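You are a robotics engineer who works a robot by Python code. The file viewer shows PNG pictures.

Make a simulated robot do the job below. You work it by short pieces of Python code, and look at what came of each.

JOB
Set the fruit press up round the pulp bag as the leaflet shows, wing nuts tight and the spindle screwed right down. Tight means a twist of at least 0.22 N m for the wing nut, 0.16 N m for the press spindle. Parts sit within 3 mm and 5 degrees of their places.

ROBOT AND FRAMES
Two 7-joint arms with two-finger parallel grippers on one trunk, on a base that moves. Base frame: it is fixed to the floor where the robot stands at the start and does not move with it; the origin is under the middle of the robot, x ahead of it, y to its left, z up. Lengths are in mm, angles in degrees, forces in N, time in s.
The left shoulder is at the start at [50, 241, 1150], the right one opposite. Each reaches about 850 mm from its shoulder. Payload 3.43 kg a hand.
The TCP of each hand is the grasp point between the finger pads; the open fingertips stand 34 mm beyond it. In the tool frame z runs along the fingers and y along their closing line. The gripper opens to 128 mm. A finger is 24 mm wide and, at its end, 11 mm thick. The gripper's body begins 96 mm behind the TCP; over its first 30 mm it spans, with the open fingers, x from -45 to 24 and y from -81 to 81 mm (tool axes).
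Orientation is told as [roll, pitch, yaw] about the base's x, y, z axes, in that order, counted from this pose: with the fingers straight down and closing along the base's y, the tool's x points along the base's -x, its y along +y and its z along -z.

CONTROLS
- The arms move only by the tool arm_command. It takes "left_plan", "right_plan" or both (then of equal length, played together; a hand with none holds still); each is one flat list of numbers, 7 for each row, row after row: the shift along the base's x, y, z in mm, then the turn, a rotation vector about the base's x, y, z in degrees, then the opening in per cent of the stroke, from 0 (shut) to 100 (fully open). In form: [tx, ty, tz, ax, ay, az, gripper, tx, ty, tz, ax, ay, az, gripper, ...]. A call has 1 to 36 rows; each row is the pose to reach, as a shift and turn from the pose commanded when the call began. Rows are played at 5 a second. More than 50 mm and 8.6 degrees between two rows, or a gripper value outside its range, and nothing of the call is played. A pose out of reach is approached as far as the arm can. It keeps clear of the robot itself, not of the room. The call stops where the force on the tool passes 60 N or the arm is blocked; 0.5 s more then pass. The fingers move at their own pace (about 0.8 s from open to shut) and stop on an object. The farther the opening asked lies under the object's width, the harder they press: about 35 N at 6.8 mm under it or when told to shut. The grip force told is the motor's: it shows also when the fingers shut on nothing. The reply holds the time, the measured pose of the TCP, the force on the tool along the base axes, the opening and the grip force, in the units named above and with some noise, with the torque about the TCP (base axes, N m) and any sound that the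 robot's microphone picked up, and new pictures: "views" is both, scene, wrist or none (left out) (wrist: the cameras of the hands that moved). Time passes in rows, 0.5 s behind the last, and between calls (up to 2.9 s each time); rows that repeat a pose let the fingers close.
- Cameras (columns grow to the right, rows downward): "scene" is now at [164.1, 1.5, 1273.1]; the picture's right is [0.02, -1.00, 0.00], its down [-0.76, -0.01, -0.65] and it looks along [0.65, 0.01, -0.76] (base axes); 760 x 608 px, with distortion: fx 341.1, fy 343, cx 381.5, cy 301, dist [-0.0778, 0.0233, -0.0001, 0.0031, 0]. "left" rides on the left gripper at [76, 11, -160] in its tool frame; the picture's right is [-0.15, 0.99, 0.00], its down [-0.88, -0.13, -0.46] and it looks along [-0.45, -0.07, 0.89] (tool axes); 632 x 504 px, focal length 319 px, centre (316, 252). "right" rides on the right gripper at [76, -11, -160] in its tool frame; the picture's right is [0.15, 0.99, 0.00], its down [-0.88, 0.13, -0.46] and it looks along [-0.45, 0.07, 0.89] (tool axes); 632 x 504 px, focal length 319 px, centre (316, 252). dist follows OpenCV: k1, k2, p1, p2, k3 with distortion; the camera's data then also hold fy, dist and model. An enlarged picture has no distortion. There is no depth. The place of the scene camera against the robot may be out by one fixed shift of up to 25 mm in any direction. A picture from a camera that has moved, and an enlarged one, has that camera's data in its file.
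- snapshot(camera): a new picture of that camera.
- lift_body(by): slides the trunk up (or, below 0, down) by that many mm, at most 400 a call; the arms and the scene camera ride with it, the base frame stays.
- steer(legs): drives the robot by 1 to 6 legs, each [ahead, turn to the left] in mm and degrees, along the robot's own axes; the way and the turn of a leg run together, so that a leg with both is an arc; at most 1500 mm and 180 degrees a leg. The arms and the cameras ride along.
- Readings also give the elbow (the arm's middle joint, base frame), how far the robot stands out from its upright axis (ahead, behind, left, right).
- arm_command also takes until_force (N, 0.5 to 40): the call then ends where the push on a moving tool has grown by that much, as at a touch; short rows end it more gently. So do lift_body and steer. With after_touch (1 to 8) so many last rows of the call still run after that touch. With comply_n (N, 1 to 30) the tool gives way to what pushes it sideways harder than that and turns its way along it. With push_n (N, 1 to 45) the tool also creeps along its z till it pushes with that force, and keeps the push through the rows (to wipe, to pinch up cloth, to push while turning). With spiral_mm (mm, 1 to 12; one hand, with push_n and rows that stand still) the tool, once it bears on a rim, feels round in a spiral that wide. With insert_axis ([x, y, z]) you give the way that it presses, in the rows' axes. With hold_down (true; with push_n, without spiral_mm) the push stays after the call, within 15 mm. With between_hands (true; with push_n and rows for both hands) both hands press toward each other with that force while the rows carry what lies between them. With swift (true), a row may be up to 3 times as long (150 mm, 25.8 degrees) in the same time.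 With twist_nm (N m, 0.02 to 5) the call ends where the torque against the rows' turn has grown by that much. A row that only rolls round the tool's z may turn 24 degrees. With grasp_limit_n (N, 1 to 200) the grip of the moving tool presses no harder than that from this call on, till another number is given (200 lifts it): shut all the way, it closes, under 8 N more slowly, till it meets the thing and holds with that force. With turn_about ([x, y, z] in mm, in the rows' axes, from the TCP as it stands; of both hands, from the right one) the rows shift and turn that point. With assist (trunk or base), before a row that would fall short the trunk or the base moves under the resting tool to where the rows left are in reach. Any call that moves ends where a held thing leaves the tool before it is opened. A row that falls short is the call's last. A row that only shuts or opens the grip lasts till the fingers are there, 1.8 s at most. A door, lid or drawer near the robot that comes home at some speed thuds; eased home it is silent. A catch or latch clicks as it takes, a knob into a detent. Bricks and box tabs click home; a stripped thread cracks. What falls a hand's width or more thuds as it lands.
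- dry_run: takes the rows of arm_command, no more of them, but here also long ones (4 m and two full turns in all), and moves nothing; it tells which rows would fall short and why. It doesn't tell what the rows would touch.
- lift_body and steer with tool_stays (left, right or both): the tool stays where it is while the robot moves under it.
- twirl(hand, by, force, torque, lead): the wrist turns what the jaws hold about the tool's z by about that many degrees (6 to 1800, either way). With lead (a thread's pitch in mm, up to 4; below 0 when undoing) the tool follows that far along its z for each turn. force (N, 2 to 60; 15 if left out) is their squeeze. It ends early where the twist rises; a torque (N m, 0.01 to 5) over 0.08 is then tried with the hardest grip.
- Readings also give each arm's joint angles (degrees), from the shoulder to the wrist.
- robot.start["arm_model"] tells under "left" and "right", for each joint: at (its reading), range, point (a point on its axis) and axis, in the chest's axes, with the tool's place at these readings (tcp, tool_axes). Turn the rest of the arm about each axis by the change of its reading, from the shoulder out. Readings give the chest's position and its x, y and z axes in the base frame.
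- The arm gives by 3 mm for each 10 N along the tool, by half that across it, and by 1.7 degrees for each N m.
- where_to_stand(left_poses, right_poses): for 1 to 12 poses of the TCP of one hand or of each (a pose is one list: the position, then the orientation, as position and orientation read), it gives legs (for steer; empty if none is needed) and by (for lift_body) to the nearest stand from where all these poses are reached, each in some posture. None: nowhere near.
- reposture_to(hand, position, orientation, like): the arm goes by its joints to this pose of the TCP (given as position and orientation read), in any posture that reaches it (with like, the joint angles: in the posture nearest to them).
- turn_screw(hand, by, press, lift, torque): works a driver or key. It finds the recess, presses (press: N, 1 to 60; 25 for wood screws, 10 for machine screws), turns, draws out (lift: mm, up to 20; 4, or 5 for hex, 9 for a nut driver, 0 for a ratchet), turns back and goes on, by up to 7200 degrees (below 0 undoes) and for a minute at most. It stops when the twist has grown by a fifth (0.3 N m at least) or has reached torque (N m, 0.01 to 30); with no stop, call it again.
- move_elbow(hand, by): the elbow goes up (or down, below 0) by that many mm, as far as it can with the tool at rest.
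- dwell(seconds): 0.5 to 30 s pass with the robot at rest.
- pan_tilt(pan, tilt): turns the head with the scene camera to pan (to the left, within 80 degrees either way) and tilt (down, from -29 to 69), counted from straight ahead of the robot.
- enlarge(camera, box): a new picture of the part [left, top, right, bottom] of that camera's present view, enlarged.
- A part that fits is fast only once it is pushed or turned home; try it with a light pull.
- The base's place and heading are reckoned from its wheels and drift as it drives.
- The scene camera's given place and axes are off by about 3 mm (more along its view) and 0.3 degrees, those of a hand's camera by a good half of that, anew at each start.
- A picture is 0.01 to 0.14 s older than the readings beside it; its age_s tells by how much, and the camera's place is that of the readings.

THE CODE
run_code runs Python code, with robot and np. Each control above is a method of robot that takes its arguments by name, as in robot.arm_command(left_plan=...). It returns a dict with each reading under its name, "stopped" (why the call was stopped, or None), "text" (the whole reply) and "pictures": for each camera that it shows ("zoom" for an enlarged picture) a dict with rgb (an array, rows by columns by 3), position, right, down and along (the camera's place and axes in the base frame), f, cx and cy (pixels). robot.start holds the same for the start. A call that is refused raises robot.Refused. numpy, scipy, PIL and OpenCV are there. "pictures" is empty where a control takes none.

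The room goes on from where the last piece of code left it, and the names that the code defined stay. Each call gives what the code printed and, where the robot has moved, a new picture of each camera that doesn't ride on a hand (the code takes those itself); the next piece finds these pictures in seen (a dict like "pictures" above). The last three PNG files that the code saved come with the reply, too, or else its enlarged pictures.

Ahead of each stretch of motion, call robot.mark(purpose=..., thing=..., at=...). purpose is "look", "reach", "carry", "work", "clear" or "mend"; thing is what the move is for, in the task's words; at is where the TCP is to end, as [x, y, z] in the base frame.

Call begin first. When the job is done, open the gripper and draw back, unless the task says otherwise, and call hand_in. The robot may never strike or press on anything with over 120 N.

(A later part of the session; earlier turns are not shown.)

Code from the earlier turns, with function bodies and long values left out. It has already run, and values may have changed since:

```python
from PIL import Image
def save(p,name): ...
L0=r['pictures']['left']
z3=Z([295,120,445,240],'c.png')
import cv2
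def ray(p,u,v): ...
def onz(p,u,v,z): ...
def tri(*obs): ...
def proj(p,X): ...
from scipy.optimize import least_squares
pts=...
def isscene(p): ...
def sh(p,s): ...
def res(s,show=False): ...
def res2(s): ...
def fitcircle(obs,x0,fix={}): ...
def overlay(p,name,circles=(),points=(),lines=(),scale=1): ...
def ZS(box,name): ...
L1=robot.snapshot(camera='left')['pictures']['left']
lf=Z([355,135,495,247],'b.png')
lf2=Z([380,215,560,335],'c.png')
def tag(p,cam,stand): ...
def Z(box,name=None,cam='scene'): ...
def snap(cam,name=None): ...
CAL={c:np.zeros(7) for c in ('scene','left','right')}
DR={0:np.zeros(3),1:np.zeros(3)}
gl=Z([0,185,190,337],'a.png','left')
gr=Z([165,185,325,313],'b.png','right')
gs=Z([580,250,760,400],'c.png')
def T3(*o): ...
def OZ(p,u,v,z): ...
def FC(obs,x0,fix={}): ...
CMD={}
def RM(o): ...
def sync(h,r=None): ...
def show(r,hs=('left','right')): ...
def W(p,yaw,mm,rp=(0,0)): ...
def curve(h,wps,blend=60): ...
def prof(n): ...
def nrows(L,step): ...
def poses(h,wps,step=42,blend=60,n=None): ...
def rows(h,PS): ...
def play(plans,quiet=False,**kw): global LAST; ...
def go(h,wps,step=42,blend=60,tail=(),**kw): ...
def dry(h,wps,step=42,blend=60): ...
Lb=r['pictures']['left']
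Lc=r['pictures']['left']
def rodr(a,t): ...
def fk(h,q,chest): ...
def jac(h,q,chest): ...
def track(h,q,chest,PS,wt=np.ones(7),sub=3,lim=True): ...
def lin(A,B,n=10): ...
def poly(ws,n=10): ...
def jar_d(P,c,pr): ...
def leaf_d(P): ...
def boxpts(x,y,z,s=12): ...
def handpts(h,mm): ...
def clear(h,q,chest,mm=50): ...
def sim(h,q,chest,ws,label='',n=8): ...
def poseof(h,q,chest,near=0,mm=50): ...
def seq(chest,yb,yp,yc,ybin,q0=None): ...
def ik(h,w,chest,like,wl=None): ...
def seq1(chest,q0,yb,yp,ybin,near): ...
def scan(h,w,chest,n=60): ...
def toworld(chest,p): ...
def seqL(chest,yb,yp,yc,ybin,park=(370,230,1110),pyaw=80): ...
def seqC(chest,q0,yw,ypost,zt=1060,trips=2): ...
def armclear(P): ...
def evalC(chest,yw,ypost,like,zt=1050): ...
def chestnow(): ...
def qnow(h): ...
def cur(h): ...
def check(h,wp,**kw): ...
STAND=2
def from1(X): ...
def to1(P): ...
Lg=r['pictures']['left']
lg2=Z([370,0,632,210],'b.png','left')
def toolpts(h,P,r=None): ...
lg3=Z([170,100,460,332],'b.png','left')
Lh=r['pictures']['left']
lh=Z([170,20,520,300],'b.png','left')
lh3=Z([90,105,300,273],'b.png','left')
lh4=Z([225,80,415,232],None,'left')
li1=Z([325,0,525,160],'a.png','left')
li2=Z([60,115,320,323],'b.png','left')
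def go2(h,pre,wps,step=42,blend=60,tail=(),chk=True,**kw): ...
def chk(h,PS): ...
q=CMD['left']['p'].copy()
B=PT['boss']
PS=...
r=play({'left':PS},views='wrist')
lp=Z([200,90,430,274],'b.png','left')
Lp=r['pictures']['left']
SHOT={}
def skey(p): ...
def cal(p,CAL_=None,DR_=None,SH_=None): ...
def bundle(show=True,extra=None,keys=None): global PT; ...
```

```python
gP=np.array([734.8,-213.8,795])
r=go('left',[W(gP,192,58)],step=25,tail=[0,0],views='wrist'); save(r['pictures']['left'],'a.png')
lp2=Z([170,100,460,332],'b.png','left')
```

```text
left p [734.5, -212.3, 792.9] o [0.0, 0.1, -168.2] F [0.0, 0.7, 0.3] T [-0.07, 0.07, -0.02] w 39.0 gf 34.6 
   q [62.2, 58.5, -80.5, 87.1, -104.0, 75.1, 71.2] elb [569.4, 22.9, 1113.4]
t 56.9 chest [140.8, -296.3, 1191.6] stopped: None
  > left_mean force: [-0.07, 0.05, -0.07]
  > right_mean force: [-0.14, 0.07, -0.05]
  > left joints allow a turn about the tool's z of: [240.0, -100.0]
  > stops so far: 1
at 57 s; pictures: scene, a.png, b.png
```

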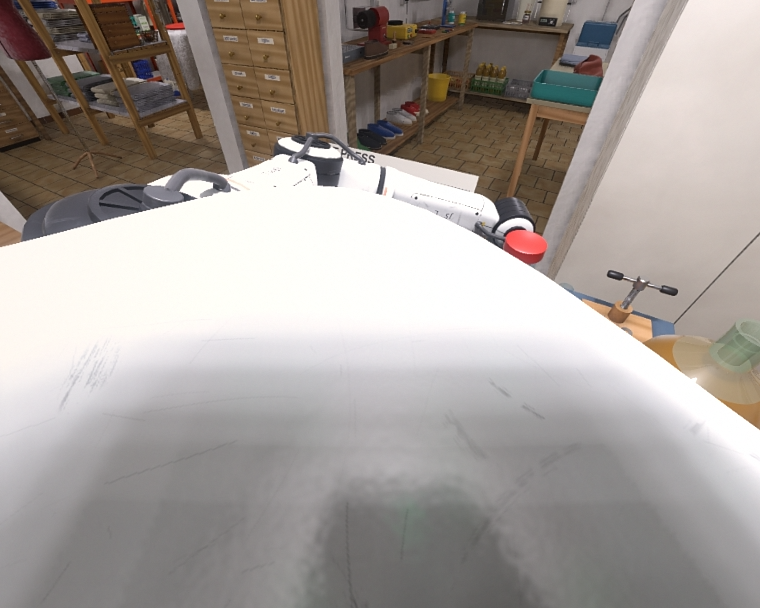

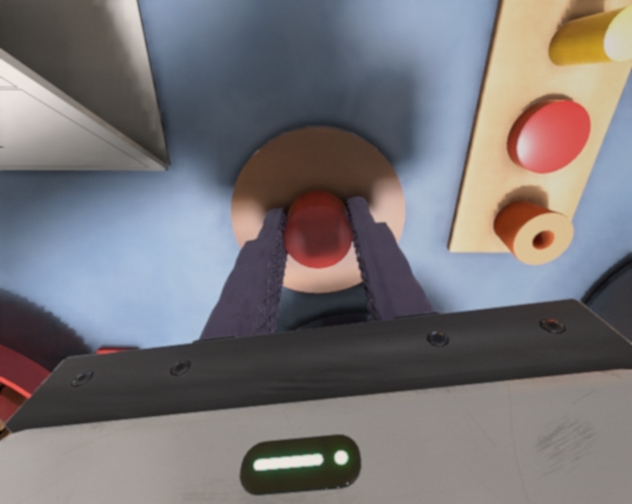

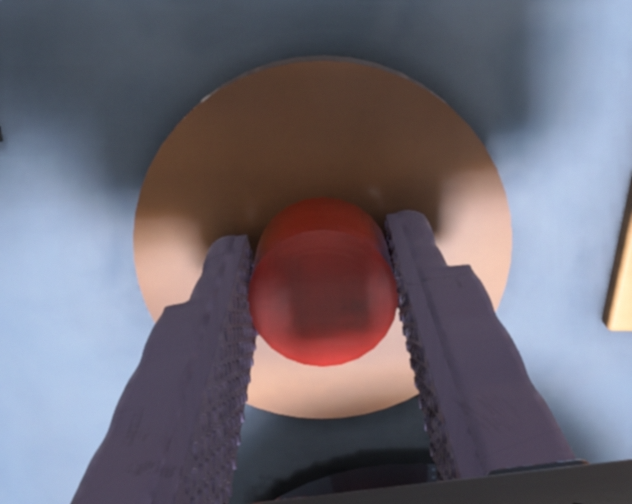

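```python
Lp2=r['pictures']['left']
PC=(PT['postL']+PT['postR']+PT['shL']+PT['shR'])/4; print(PC)
wp=[W([737,-212,890],192,0),W([705,-70,985],186,0),W([668,52,988],183,0),W([PC[0],PC[1],988],183,0),W([PC[0],PC[1],962],183,0)]
check('left',wp,blend=[45,60,45,13],step=38)
robot.mark(purpose='carry',thing='press plate',at=[PC[0],PC[1],921])
r=go('left',wp,blend=[45,60,45,13],step=38,tail=[0],views='wrist'); Lq=r['pictures']['left']; save(Lq,'a.png')
lq=Z([170,100,460,332],'b.png','left')
```

```text
[564.6  53.3 944.6]
sim q [ 77. 125. -82. 127. -86.  83.  35.] elb [ 302.  195. 1232.] err 0.2 margin [ 93.  22.  65.  17.  61.  21. 100.] [(('hand', 'plum'), 28), (('wr', 'plum'), 44), (('hand', 'postR'), 77)]
17 rows: every row is in reach
left p [564.1, 52.0, 961.6] o [-0.1, 0.1, -176.9] F [0.4, -0.1, -1.6] T [0.02, -0.01, -0.01] w 39.0 gf 35.0 
   q [76.2, 125.5, -81.9, 127.3, -85.8, 82.7, 35.4] elb [299.8, 193.8, 1234.1]
t 60.7 chest [140.9, -296.2, 1192.0] stopped: None
  > left joints allow a turn about the tool's z of: [200.0, -130.0]
  > stops so far: 1
at 61 s; pictures: scene, a.png, b.png
```

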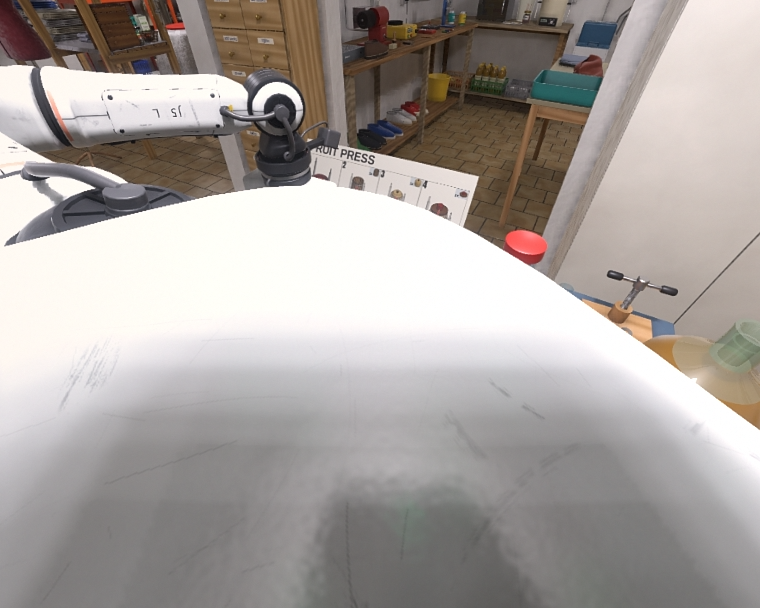

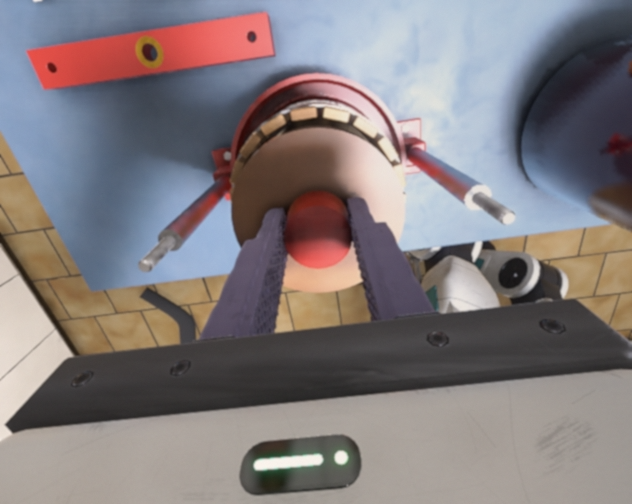

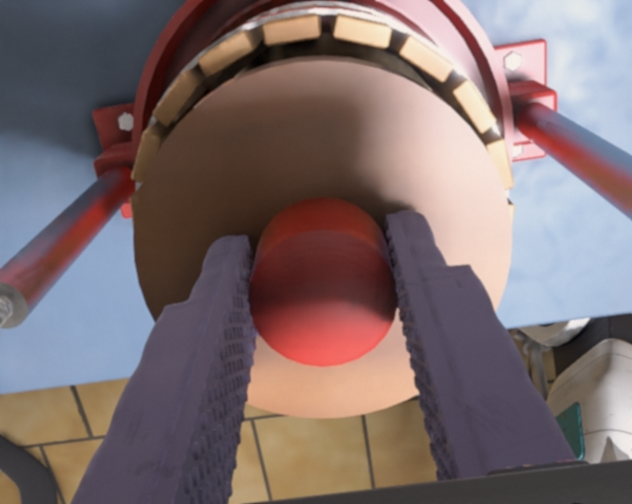

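```python
lq1=Z([120,205,210,277],'a.png','left'); lq2=Z([445,165,535,237],'b.png','left'); lq3=Z([20,0,290,110],'c.png','left')
print('plate',FC([(lq,[(133,245),(325,59),(512,235),(328,418),(205,99),(440,100)])],[564,53,922,57],{'z':922}))
print('basket',FC([(lq,[(146,152),(176,97),(227,52),(292,29),(363,31),(427,59),(475,106)])],[564,53,893,61.6],{'z':893}))
print('basket',FC([(lq,[(146,152),(176,97),(227,52),(292,29),(363,31),(427,59),(475,106)])],[564,53,893,61.6],{'z':893,'r':61.5}))
```

```text
plate (array([560.9,  52.3, 922. ,  57.5]), array([-0.1,  0.3,  0. ,  0. , -0.1, -0.3]))
basket (array([562.7,  52.3, 893. ,  62.3]), array([ 0.1, -0.1,  0.1,  0. ,  0. , -0.1,  0. ]))
basket (array([563.6,  52.3, 893. ,  61.5]), array([ 0.4, -0.1, -0.1, -0.1, -0.1, -0. ,  0.3]))
at 61 s; pictures: a.png, b.png, c.png
```

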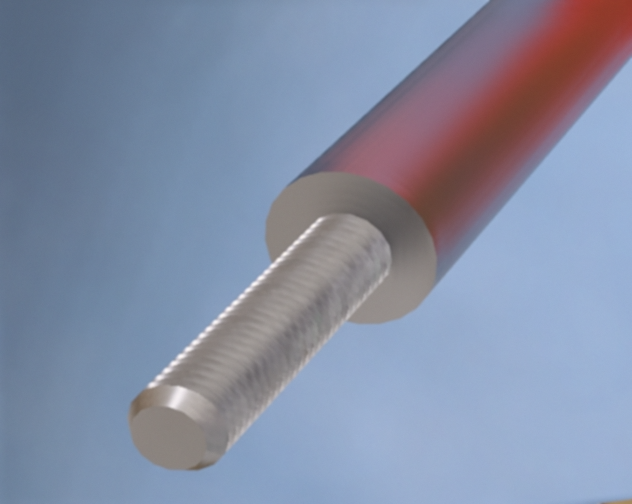

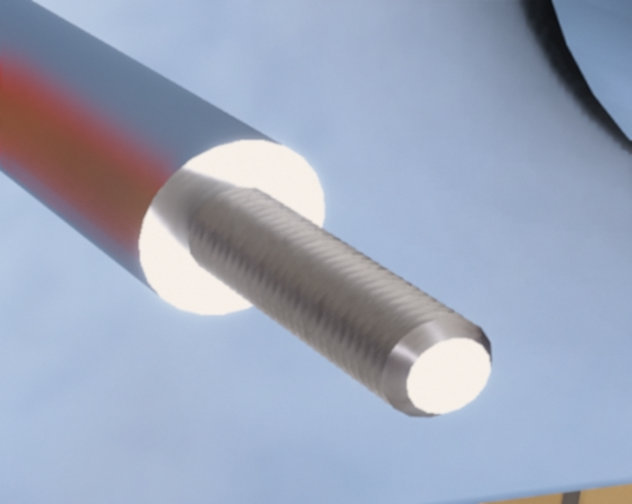

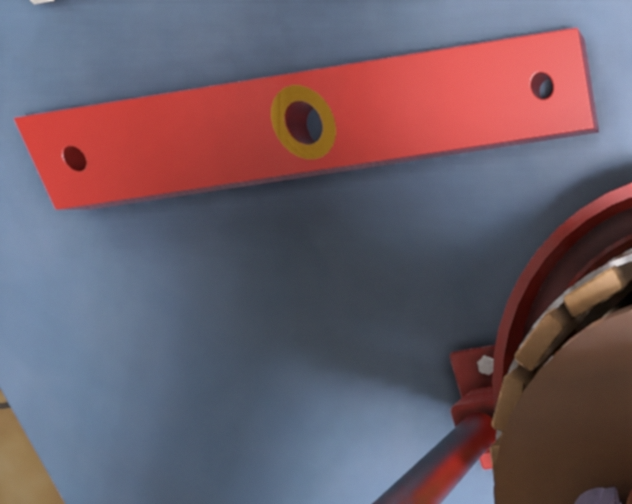

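```python
pts['postL']+=[(lq1,169,436)]; pts['shL']+=[(lq1,351,247)]; pts['postR']+=[(lq2,448.5,376)]; pts['shR']+=[(lq2,232,227)]
pts['hole']+=[(lq3,542,86)]; pts['barC']+=[(lq3,303.5,122.5)]; pts['holeL']+=[(lq3,74.5,158.5)]; pts['boltR2']+=[(lq,513,61)]
pts['leaf']+=[(Lp2,164,167)]
bundle(keys=['postL','postR','shL','shR','hole','barC','holeL','boss','boltR2','leaf'])
for z in (920,923,926): print('plate',FC([(lq,[(133,245),(325,59),(512,235),(328,418),(205,99),(440,100)])],[564,53,922,57],{'z':z})[0])
for z in (950,953,956): print('boss',FC([(lq,[(250,295),(398,292),(323,230),(325,366)])],[564,53,922,20],{'z':z})[0])
for z in (891,894,897): print('basket',FC([(lq,[(146,152),(176,97),(227,52),(292,29),(363,31),(427,59),(475,106)])],[564,53,893,61.6],{'z':z})[0])
print(FC([(lq,[(146,152),(176,97),(227,52),(292,29),(363,31),(427,59),(475,106)]),(lh4,[(152,156),(220,111),(299,94),(380,104),(450,146),(500,209)]),(li2,[(514,33),(436,91),(382,167),(364,247)])],[564,53,893,61.6]))
print(FC([(lp,[(139,260),(328,71),(513,255),(328,440),(195,125),(460,125)]),(gl,[(147,100),(225,37),(372,165),(295,232)]),(gr,[(219,88),(451,100),(342,203)]),(gs,[(76,390),(150,338),(361,492),(285,562)])],[733,-213,752,57]))
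print(FC([(lp2,[(133,245),(325,59),(512,235),(328,418),(205,99),(440,100)])],[733,-213,752,57],{'r':57}))
```

```text
hole [688.9 104.3 759.7] [0.2 0.2 0.5 0.5 0.3 0.2 0.  0.1]
postR [570.4 -47.2 963.5] [0.  0.5 0.5 0.5 0.3 0.1 0.1 0.2]
postL [558.9 152.1 963.3] [0.3 0.5 0.2 0.  0.1 0. ]
shL [559.1 152.  927.9] [0.6 0.5 1.  0.5 0.4 0.3 0.1]
shR [570.5 -47.3 927.5] [0.1 0.3 0.3 0.5 0.2 0.1 0.2 0.1]
barC [685.5 204.1 759.8] [0.6 0.4 0.2 0.1 0.3 0.1]
boss [ 735.  -213.9  783.8] [0.4 0.4 0.3 0.3 0.4 0.2]
leaf [ 759.3 -113.5  745.9] [0.3 0.2 0.1 0.8 0.3 1.2 0.4]
boltR2 [592.6 -46.  748.4] [0.2 0.4 0.1 0.1 0.1 0.3]
holeL [681.9 304.1 759.6] [0.1 0.1 0.2 0.1]
{'scene': [1.66, 0.75, -0.41, -0.08, 0.15, 0.25, 0.0], 'left': [-1.74, 0.42, 2.66, -0.06, 0.02, -0.06, -0.0], 'right': [1.24, 0.96, -0.86, 0.05, 0.0, -0.01, 0.0], 'w': [-17.19, 6.06, -8.07]} {0: [10.71, 9.98, 0.81], 1: [9.1, 12.53, 1.08], 2: [0.0, 0.0, 0.0]} 38.10349279087459 121
plate [561.5  53.2 920.   57.9]
plate [562.6  53.1 923.   57. ]
plate [563.8  53.  926.   56.1]
boss [561.6  52.7 950.   20. ]
boss [562.9  52.6 953.   19.6]
boss [564.3  52.5 956.   19.3]
basket [563.2  53.2 891.   62.7]
basket [564.2  53.1 894.   61.9]
basket [565.2  53.  897.   61.1]
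(array([564.6,  53.3, 892.9,  61.5]), array([ 0.2, -0.1,  0. , -0. ,  0.1,  0.1,  0.5,  0.2, -0.1, -0.4,  0.1,
       -0.1, -0.1,  0.5, -0.6, -0.2,  0. ]))
(array([ 734.5, -213.5,  755.7,   56.8]), array([-0.3, -0.2,  0.7,  1.1, -0.6,  0.5, -0.3, -0.7,  0.7, -0.3, -0.1,
       -0.2,  0.4,  0.3, -0.2, -0.4, -0.4]))
(array([ 732.7, -212.7,  754.8,   57. ]), array([-0.1,  0.3,  0. ,  0.1, -0. , -0.3]))
at 61 s; pictures: none, as the robot has not moved
```

```python
q=CMD['left']['p']+[1.0,0,0]
r=play({'left':[W([q[0],q[1],z],183,0) for z in [958,953,949,946,942,937,932,928,925,923,921,919,917,915,913]]},until_force=5,views='wrist')
save(r['pictures']['left'],'a.png'); lr=Z([170,80,460,312],'b.png','left')
```

```text
left p [566.0, 53.0, 931.7] o [-0.1, 0.1, -176.9] F [0.4, 0.3, -1.4] T [-0.03, 0.02, 0.01] w 39.0 gf 35.3 
   q [76.3, 124.1, -88.1, 126.7, -89.7, 77.9, 36.0] elb [305.9, 196.4, 1232.1]
t 63.0 chest [141.7, -296.2, 1193.6] stopped: stopped in row 9 (left hand): the force on the tool changed by as much as was asked; the commanded pose now lies on the row's line, as far along as the tool got
  > left joints allow a turn about the tool's z of: [200.0, -130.0]
  > stops so far: 1
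  > stopped in row 9 (left hand): the force on the tool changed by as much as was asked; the commanded pose now lies on the row's line, as far along as the tool got
at 63 s; pictures: scene, a.png, b.png
```

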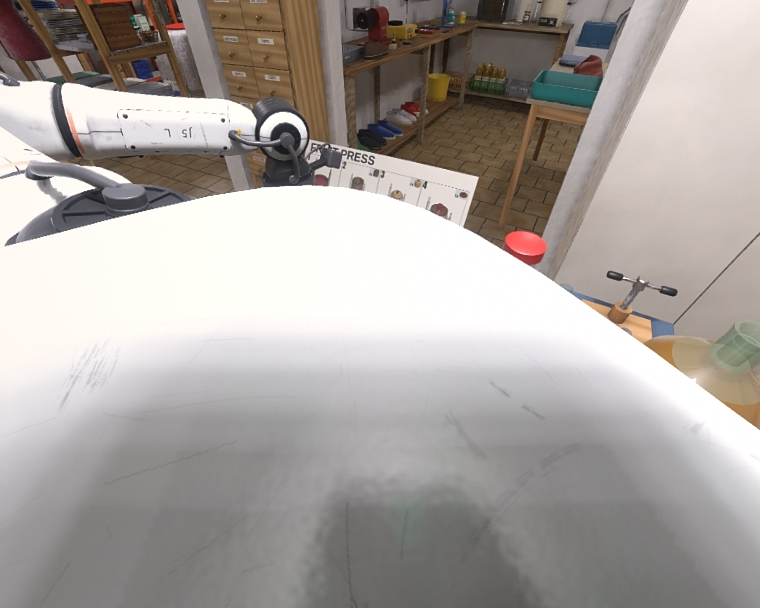

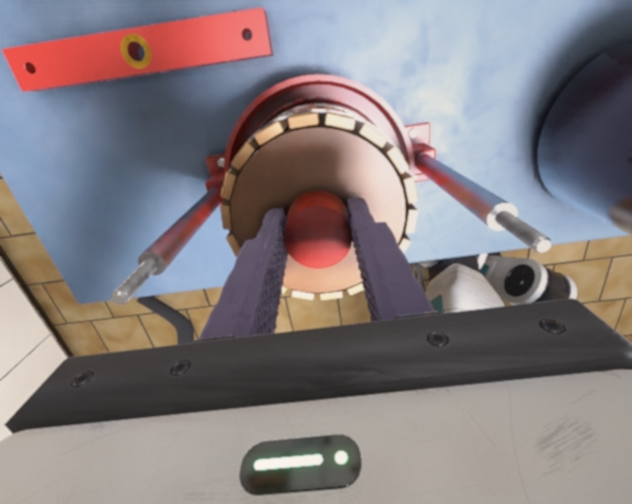

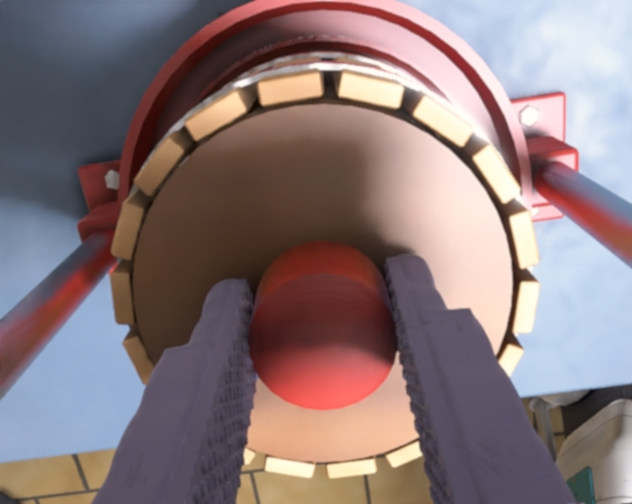

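```python
def crop(p,box,s): 
    return cv2.resize(p['rgb'][box[1]:box[3],box[0]:box[2]],None,fx=s,fy=s,interpolation=cv2.INTER_CUBIC)
Image.fromarray(crop(lf,(155,420,305,607),5)).save('a.png')
Image.fromarray(np.hstack([crop(z3,(95,300,225,460),5),crop(z3,(555,295,685,455),5)])).save('b.png')
Image.fromarray(np.hstack([crop(lf2,(75,220,215,400),5),np.rot90(crop(lh3,(0,125,180,265),5),-1)])).save('c.png')
```

```text
at 63 s; pictures: a.png, b.png, c.png
```

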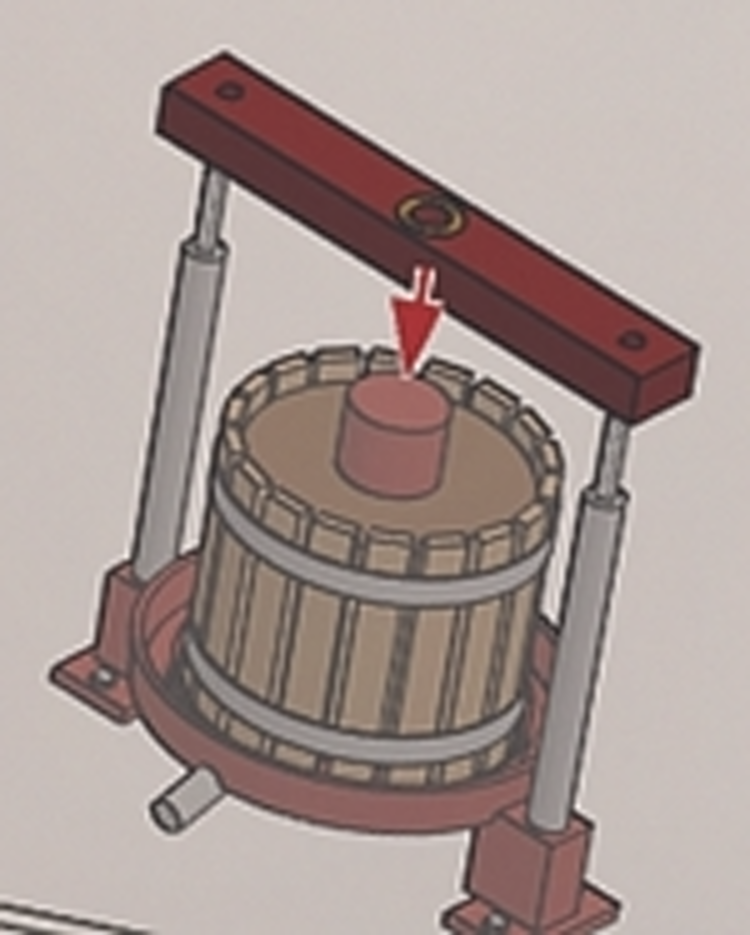

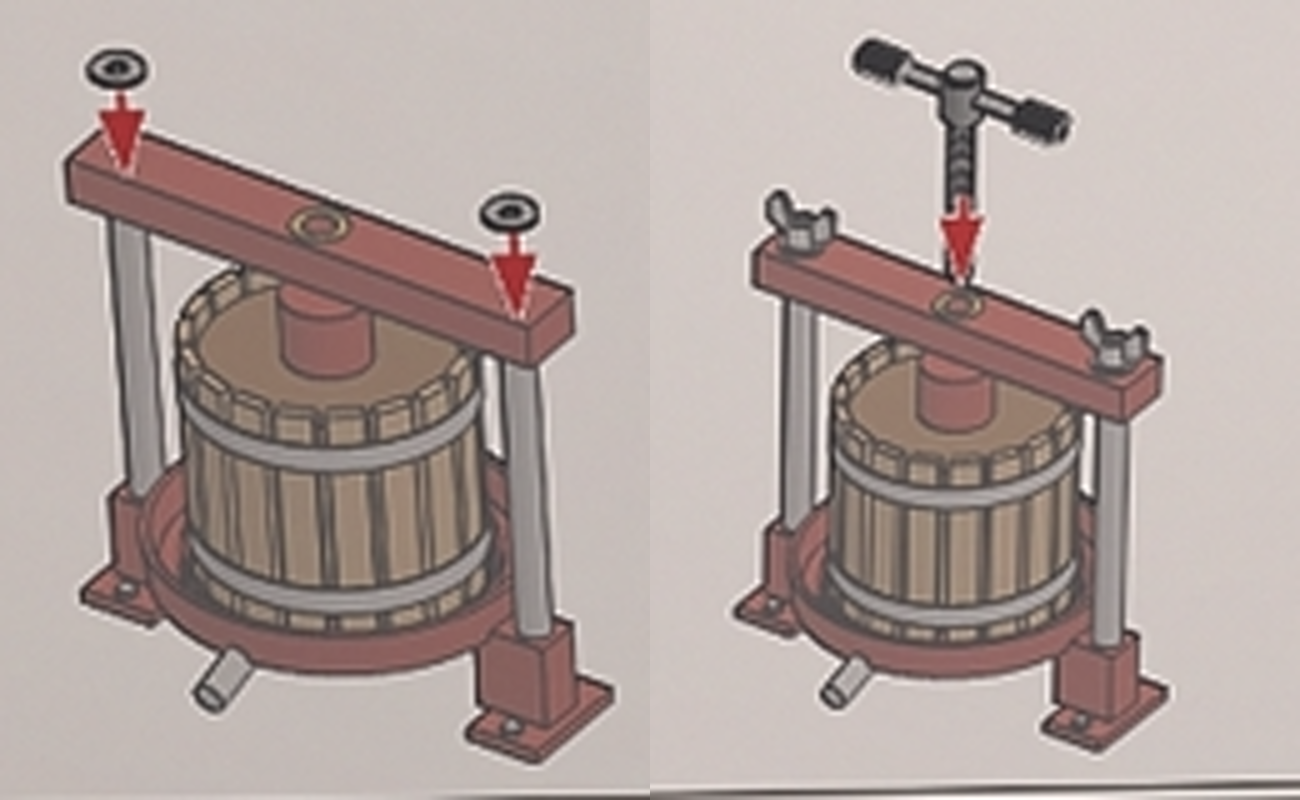

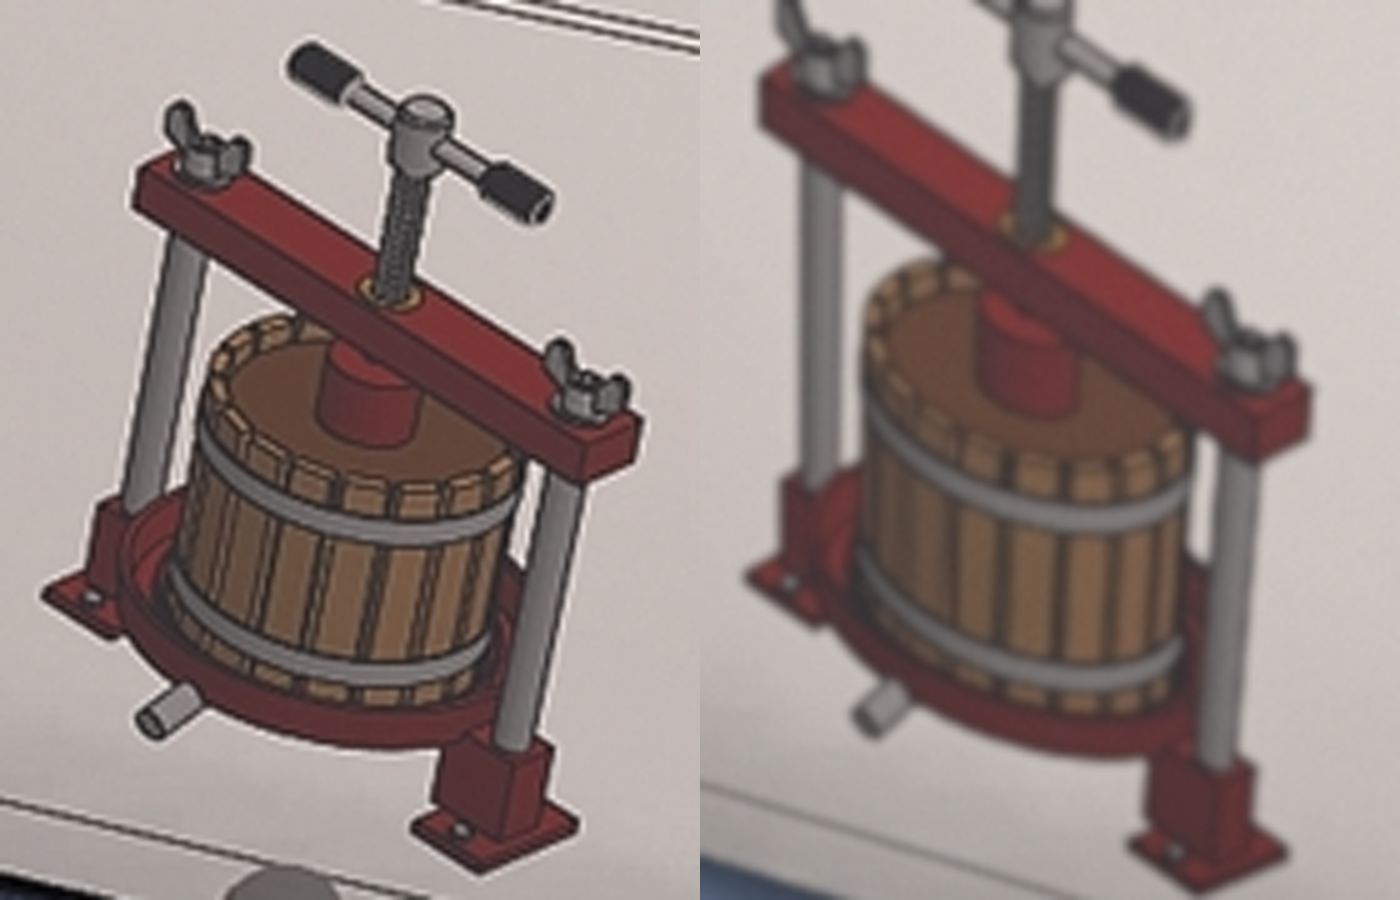

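```python
def aspose(p,ref):
    q=dict(p)
    for k in ('position','right','down','along'): q[k]=ref[k]
    return q
lgr=aspose(lg3,li2); lhr=aspose(lh,li2)
print('knot',OZ(lgr,322,285,893),OZ(lhr,266,379,893))
print('bagtop',FC([(lgr,[(169,230),(320,98),(472,225),(330,383),(215,137),(425,137)])],[564,53,868,45],{'z':868.5}))
print('plate now',FC([(lr,[(133,285),(325,103),(512,278),(328,462),(205,142),(440,143)])],[564,53,894.5,57],{'z':894.5}))
print('basket now',FC([(lr,[(122,293),(127,226),(162,166),(218,117),(291,88),(370,91),(442,121),(496,174),(524,238),(526,304),(404,456),(351,468),(290,467)])],[564,53,893,61.5],{'z':893}))
Image.fromarray(crop(lg3,(240,190,400,350),4)).save('a.png')
```

```text
knot [564.4  51.4 893. ] [564.9  51.2 893. ]
bagtop (array([564.3,  52.1, 868.5,  45.5]), array([ 0.1, -0.2,  0.2, -0.1,  0.1, -0.1]))
plate now (array([564.2,  54.2, 894.5,  57.2]), array([-0.2,  0.2, -0.1,  0.1,  0.1, -0.2]))
basket now (array([564. ,  53.5, 893. ,  61.6]), array([ 0. ,  0.6, -0.4, -0.4,  0.3, -0. ,  0. ,  0. ,  0. , -0.1,  0.4,
       -0.3, -0.2]))
at 63 s; pictures: a.png
```

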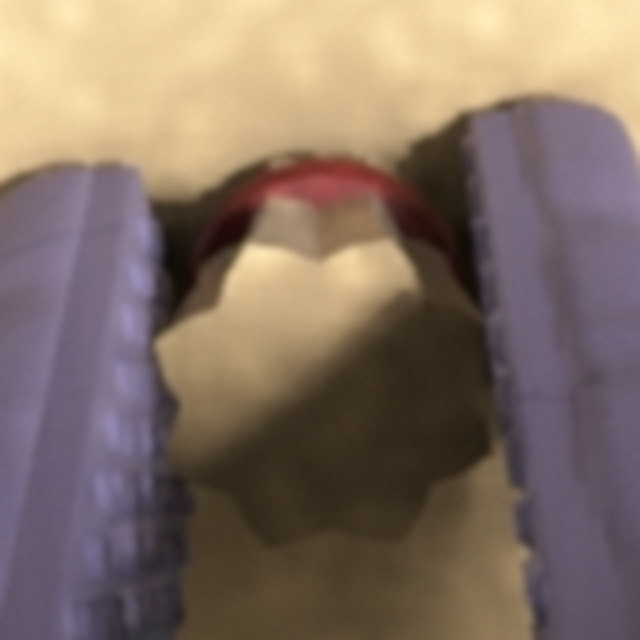

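```python
def rel(h,ds,mm=None):
    out=[]
    for d in ds:
        q=cur(h); q[:3]+=d[:3]
        if len(d)>3: q[5]+=d[3]
        if mm is not None: q[6]=mm/1.28
        out.append(q)
    return out
CMD['left']['o']=np.array([0,0,183.])
r=play({'left':rel('left',[(0,-1.5,0.3),(0,-2,-0.5)]+[(0,-2,-z) for z in (2,4,6,8,9.5,11,12.5,14,15.5,17)])},until_force=7,views='wrist')
lr2=Z([170,80,460,312],'b.png','left')
```

```text
left p [567.2, 51.4, 923.6] o [0.0, 0.1, -176.9] F [0.2, 1.2, 0.9] T [-0.06, -0.03, 0.02] w 39.0 gf 35.0 
   q [75.7, 123.5, -89.6, 126.6, -90.6, 76.0, 36.5] elb [314.4, 194.0, 1231.9]
t 65.5 chest [141.6, -296.2, 1193.6] stopped: stopped in row 10 (left hand): the force on the tool changed by as much as was asked; the commanded pose now lies on the row's line, as far along as the tool got
  > left joints allow a turn about the tool's z of: [200.0, -130.0]
  > stops so far: 1
  > stopped in row 10 (left hand): the force on the tool changed by as much as was asked; the commanded pose now lies on the row's line, as far along as the tool got
at 65 s; pictures: scene, b.png
```

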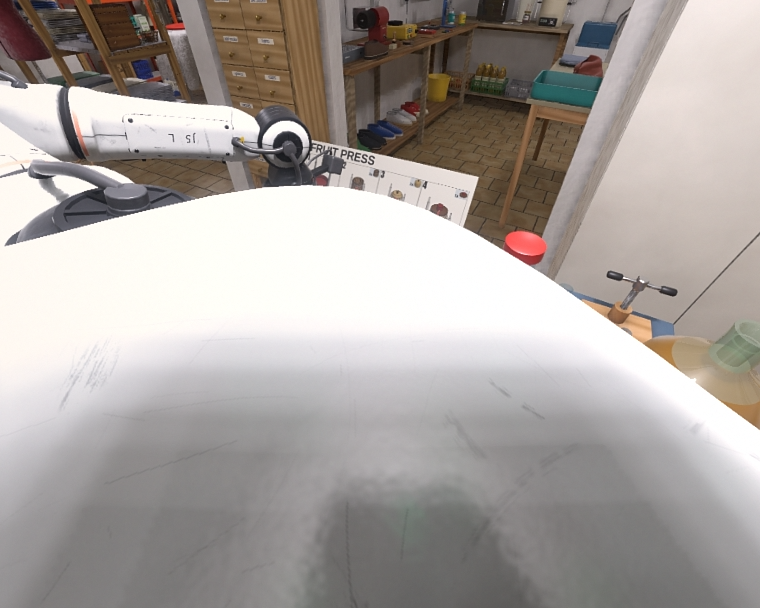

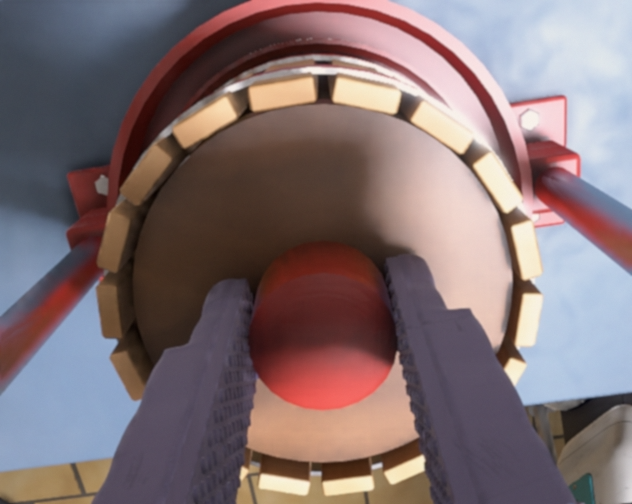

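```python
Lr=r['pictures']['left']
def zat(cam,X,half,name=None,ref=None):
    ref=ref or snap(cam); u,v=proj(cal(ref),X); H,Wd=ref['rgb'].shape[:2]
    hw,hh=half,half*0.8; u=np.clip(u,hw,Wd-hw); v=np.clip(v,hh,H-hh)
    return Z([u-hw,v-hh,u+hw,v+hh],name,cam)
lr3=zat('left',PT['postL']-[0,0,15],55,'a.png',Lr); lr4=zat('left',PT['postR']-[0,0,15],55,'b.png',Lr)
CMD['left']['o']=np.array([0,0,183.])
q=CMD['left']['p'].copy(); BC=(PT['hole']+PT['holeL']+PT['barC'])/3; d=PT['holeL']-PT['hole']; ybar=np.degrees(np.arctan2(d[1],d[0])); print(BC,ybar)
PS=go2('left',[W(q+[0,0,-1.5],183,0),W(q+[0,0,-1.5],183,56),W(q+[0,0,-1.5],183,56)],[W([q[0],q[1],1025],183,56),W([660,150,1025],120,56),W([BC[0],BC[1],950],ybar,56),W([BC[0],BC[1],835],ybar,56)],blend=[35,50,45])
chk('left',PS)
```

```text
[685.5 204.2 759.7] 92.00685216978118
sim q [  76.  103. -105.   75.  -78.   63.  -89.] elb [ 416.  178. 1202.] err 0.1 margin [91. 22. 42. 17. 73. 18. 83.] [(('hand', 'postL'), 41), (('hand', 'postR'), 42), (('hand', 'leaf'), 50)]
24 every row is in reach
at 65 s; pictures: scene, a.png, b.png
```

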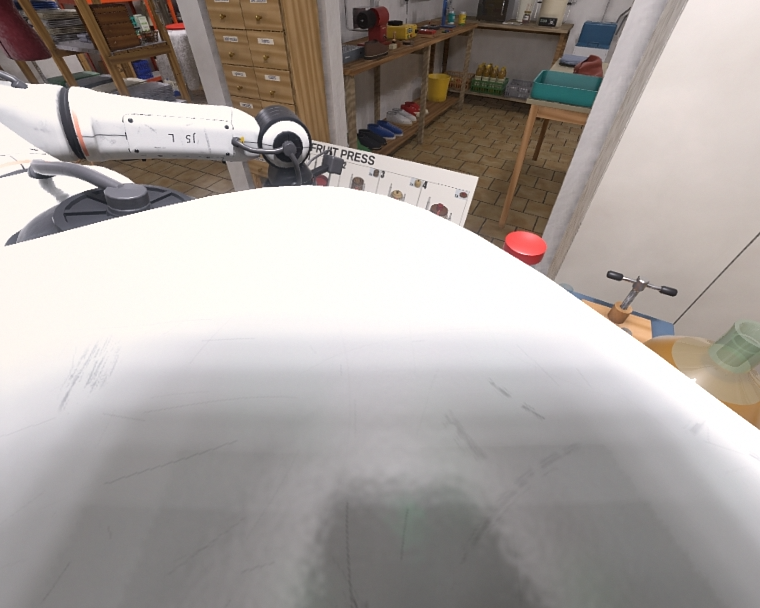

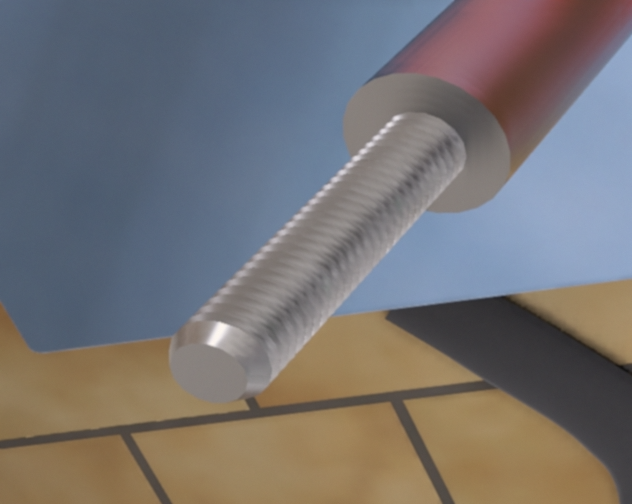

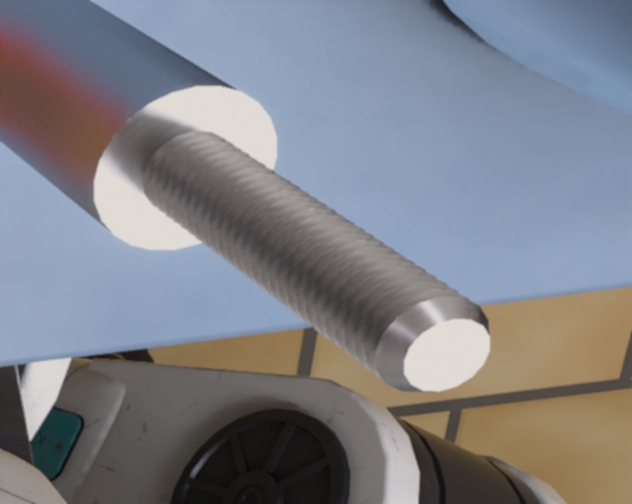

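```python
pts['postL']+=[(lr3,209.5,372.5)]; pts['shL']+=[(lr3,427,142.5)]; pts['postR']+=[(lr4,446.5,355)]; pts['shR']+=[(lr4,185.5,167.5)]
robot.mark(purpose='reach',thing='crossbar',at=[BC[0],BC[1],778])
r=play({'left':PS},views='wrist'); Ls=r['pictures']['left']; save(Ls,'a.png')
ls1=zat('left',PT['hole'],50,'b.png',Ls); ls2=zat('left',PT['barC']+[0,25,0],90,'c.png',Ls)
```

```text
left p [683.4, 203.2, 834.4] o [-0.1, -0.1, 92.0] F [0.0, -0.5, -0.9] T [-0.02, 0.03, 0.0] w 55.9 gf 0.0 
   q [72.1, 103.2, -102.4, 75.1, -77.3, 62.3, -89.5] elb [414.7, 178.6, 1203.9]
t 71.0 chest [141.7, -296.2, 1193.8] stopped: None
  > left joints allow a turn about the tool's z of: [80.0, -260.0]
  > stops so far: 1
at 71 s; pictures: scene, a.png, b.png, c.png
```

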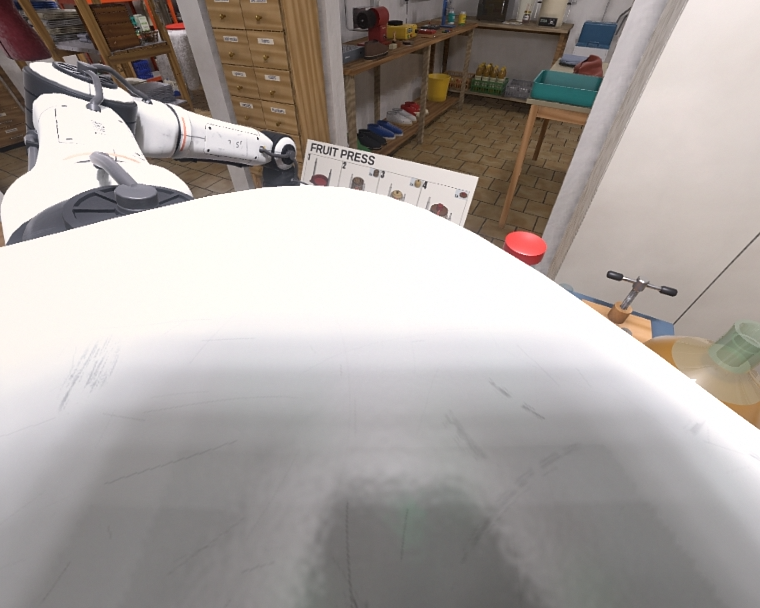

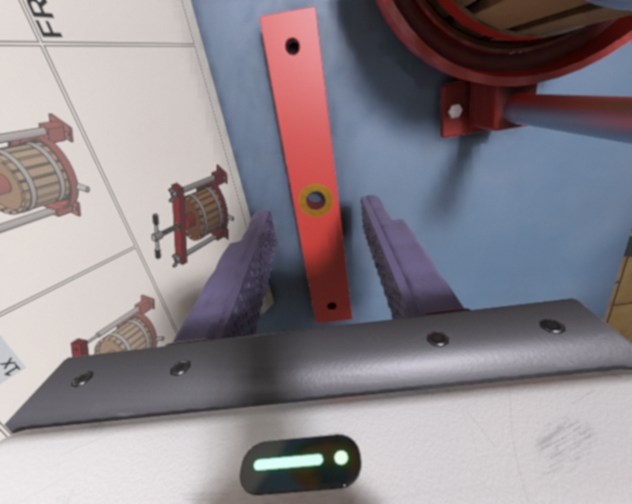

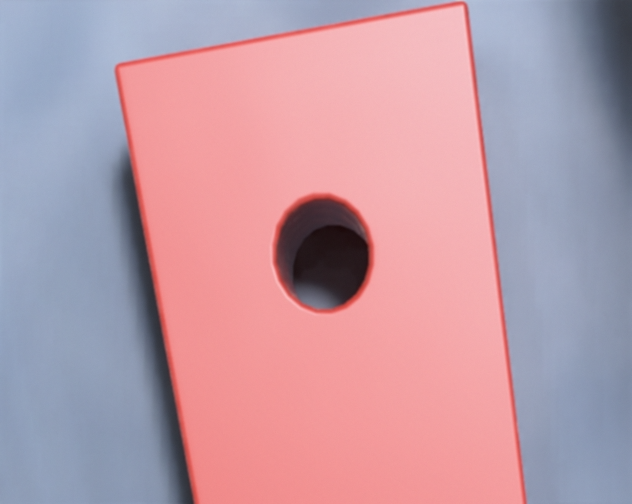

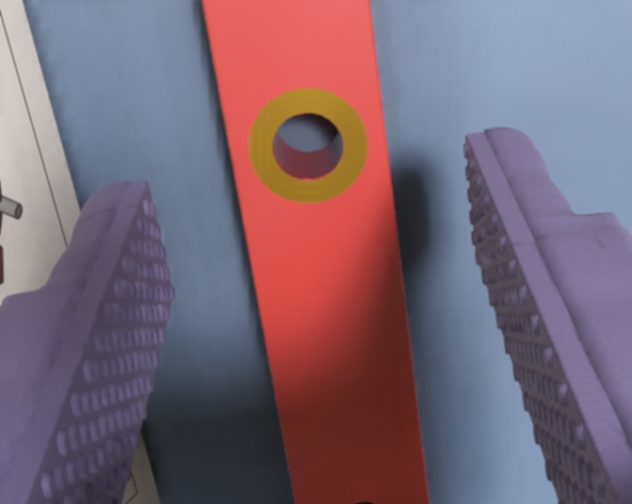

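```python
ls3=zat('left',PT['holeL'],50,'c.png',Ls)
pts['hole']+=[(ls1,323.5,253)]; pts['barC']+=[(ls2,308,146)]
bundle(keys=['postL','postR','shL','shR','hole','barC','holeL'])
print(FC([(ls1,[(277,250),(371,255),(323,196),(325,310)])],[689,104,759.7,4.5],{'z':PT['hole'][2]}))
def tcp_from_cam(p,h):
    A=np.array([p['right'],p['down'],p['along']],float).T
    return np.array(p['position'])+A@OFF[h]
OFF={}
A=lambda p:np.array([p['right'],p['down'],p['along']],float)
o=[A(p)@(np.array(x)-p['position']) for p,x in ((L0,[373.8,14.8,1122.1]),(L1,[501.1,160.9,1121.6]),(Lb,[522.9,91.3,896.5]),(Lc,[648.7,271.3,1006.3]),(Lg,[870.1,-183.9,915.4]),(Lh,[565.2,53.2,1032.6]),(Lp,[733.0,-213.4,858.9]),(Lp2,[734.5,-212.3,792.9]),(Lq,[564.1,52,961.6]),(Lr,[567.2,51.4,923.6]),(Ls,[683.4,203.2,834.4]))]
print(np.array(o)); OFF['left']=np.mean(o,0)
print(tcp_from_cam(Ls,'left'), [np.round(SHOT[skey(p)],2) for p in (Lh,Lq,Lr,Ls)])
```

```text
hole [688.6 104.3 759.9] [0.1 0.2 0.5 0.6 0.4 0.2 0.  0.1 0.1]
postR [570.2 -47.2 963.8] [0.  0.5 0.5 0.6 0.3 0.2 0.1 0.1 0.1]
postL [558.6 152.  963.5] [0.4 0.4 0.2 0.1 0.1 0.1 0.1]
shL [558.9 151.8 928. ] [0.5 0.5 1.  0.6 0.5 0.3 0.1 0.1]
shR [570.3 -47.3 927.7] [0.1 0.3 0.3 0.5 0.2 0.1 0.2 0.1 0.1]
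barC [684.9 203.8 760.2] [0.6 0.4 0.2 0.1 0.3 0.2 0.1]
holeL [681.4 303.8 760. ] [0.1 0.1 0.2 0.2]
{'scene': [1.59, 0.56, -0.14, -0.11, 0.13, 0.24, -0.0], 'left': [-1.71, 0.32, 2.88, -0.06, 0.03, -0.1, -0.0], 'right': [1.39, 1.14, -0.87, 0.07, 0.01, -0.04, -0.0], 'w': [-17.27, 5.88, -7.93]} {0: [10.81, 9.79, 0.82], 1: [9.03, 12.32, 1.08], 2: [0.0, 0.0, 0.0]} 41.100058830682364 127
(array([688.5, 104.4, 759.9,   4.7]), array([-0.1, -0.1,  0.1,  0.1]))
[[  1.1  -3.3 178.5]
 [ -0.1  -4.9 178.3]
 [  0.2  -5.9 178.5]
 [ -0.5  -4.6 177.1]
 [ -0.   -5.5 179.6]
 [  0.3  -4.3 177.4]
 [ -0.3  -3.  179.5]
 [ -0.6  -4.4 178. ]
 [ -0.7  -4.9 177.9]
 [ -0.4  -6.1 178.2]
 [ -0.9  -5.3 178. ]]
[682.8 203.8 834.4] [array([ 0.5, -0. ,  0.1,  0. ,  0.1,  0. ]), array([-0.8, -0.3,  0.2,  0. , -0.1, -0. ]), array([-0. , -0.7,  0.4,  0. , -0. , -0. ]), array([-0.2, -0. , -0.1,  0. , -0. , -0. ])]
at 71 s; pictures: c.png
```

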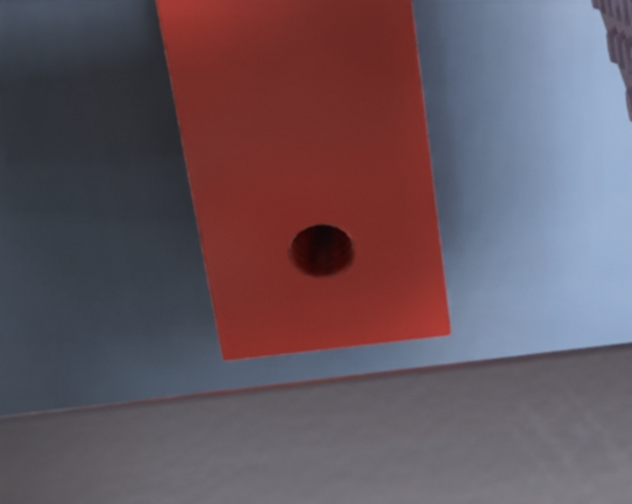

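```python
pts['holeL']+=[(ls3,321.5,250.5)]
print('finger mid',(OZ(ls2,148,183,801)+OZ(ls2,467,135,801))/2)
CMD['left']['p']=(tcp_from_cam(Ls,'left')+np.array(r['left_position']))/2
r=go('left',[W([685.0,203.9,779],92.05,52)],step=25,tail=[0,0],views='wrist'); Lt=r['pictures']['left']; save(Lt,'a.png')
print(tcp_from_cam(Lt,'left'))
lt1=zat('left',PT['hole'],50,'b.png',Lt); lt2=zat('left',PT['barC']+[0,15,0],80,'c.png',Lt)
```

```text
finger mid [683.9 192.9 801. ]
left p [686.5, 204.6, 779.4] o [-0.1, -0.1, 92.0] F [-0.2, -0.6, -0.8] T [0.14, 0.16, -0.02] w 34.1 gf 35.4 
   q [68.5, 96.5, -111.0, 68.8, -69.2, 51.9, -93.0] elb [445.8, 163.6, 1194.4]
t 73.1 chest [141.7, -296.2, 1193.8] stopped: None
  > left_mean force: [-0.81, -0.45, 0.0]
  > right_mean force: [-0.05, -0.12, 0.24]
  > left joints allow a turn about the tool's z of: [80.0, -260.0]
  > stops so far: 1
[685.4 205.1 779.4]
at 73 s; pictures: scene, a.png, b.png, c.png
```

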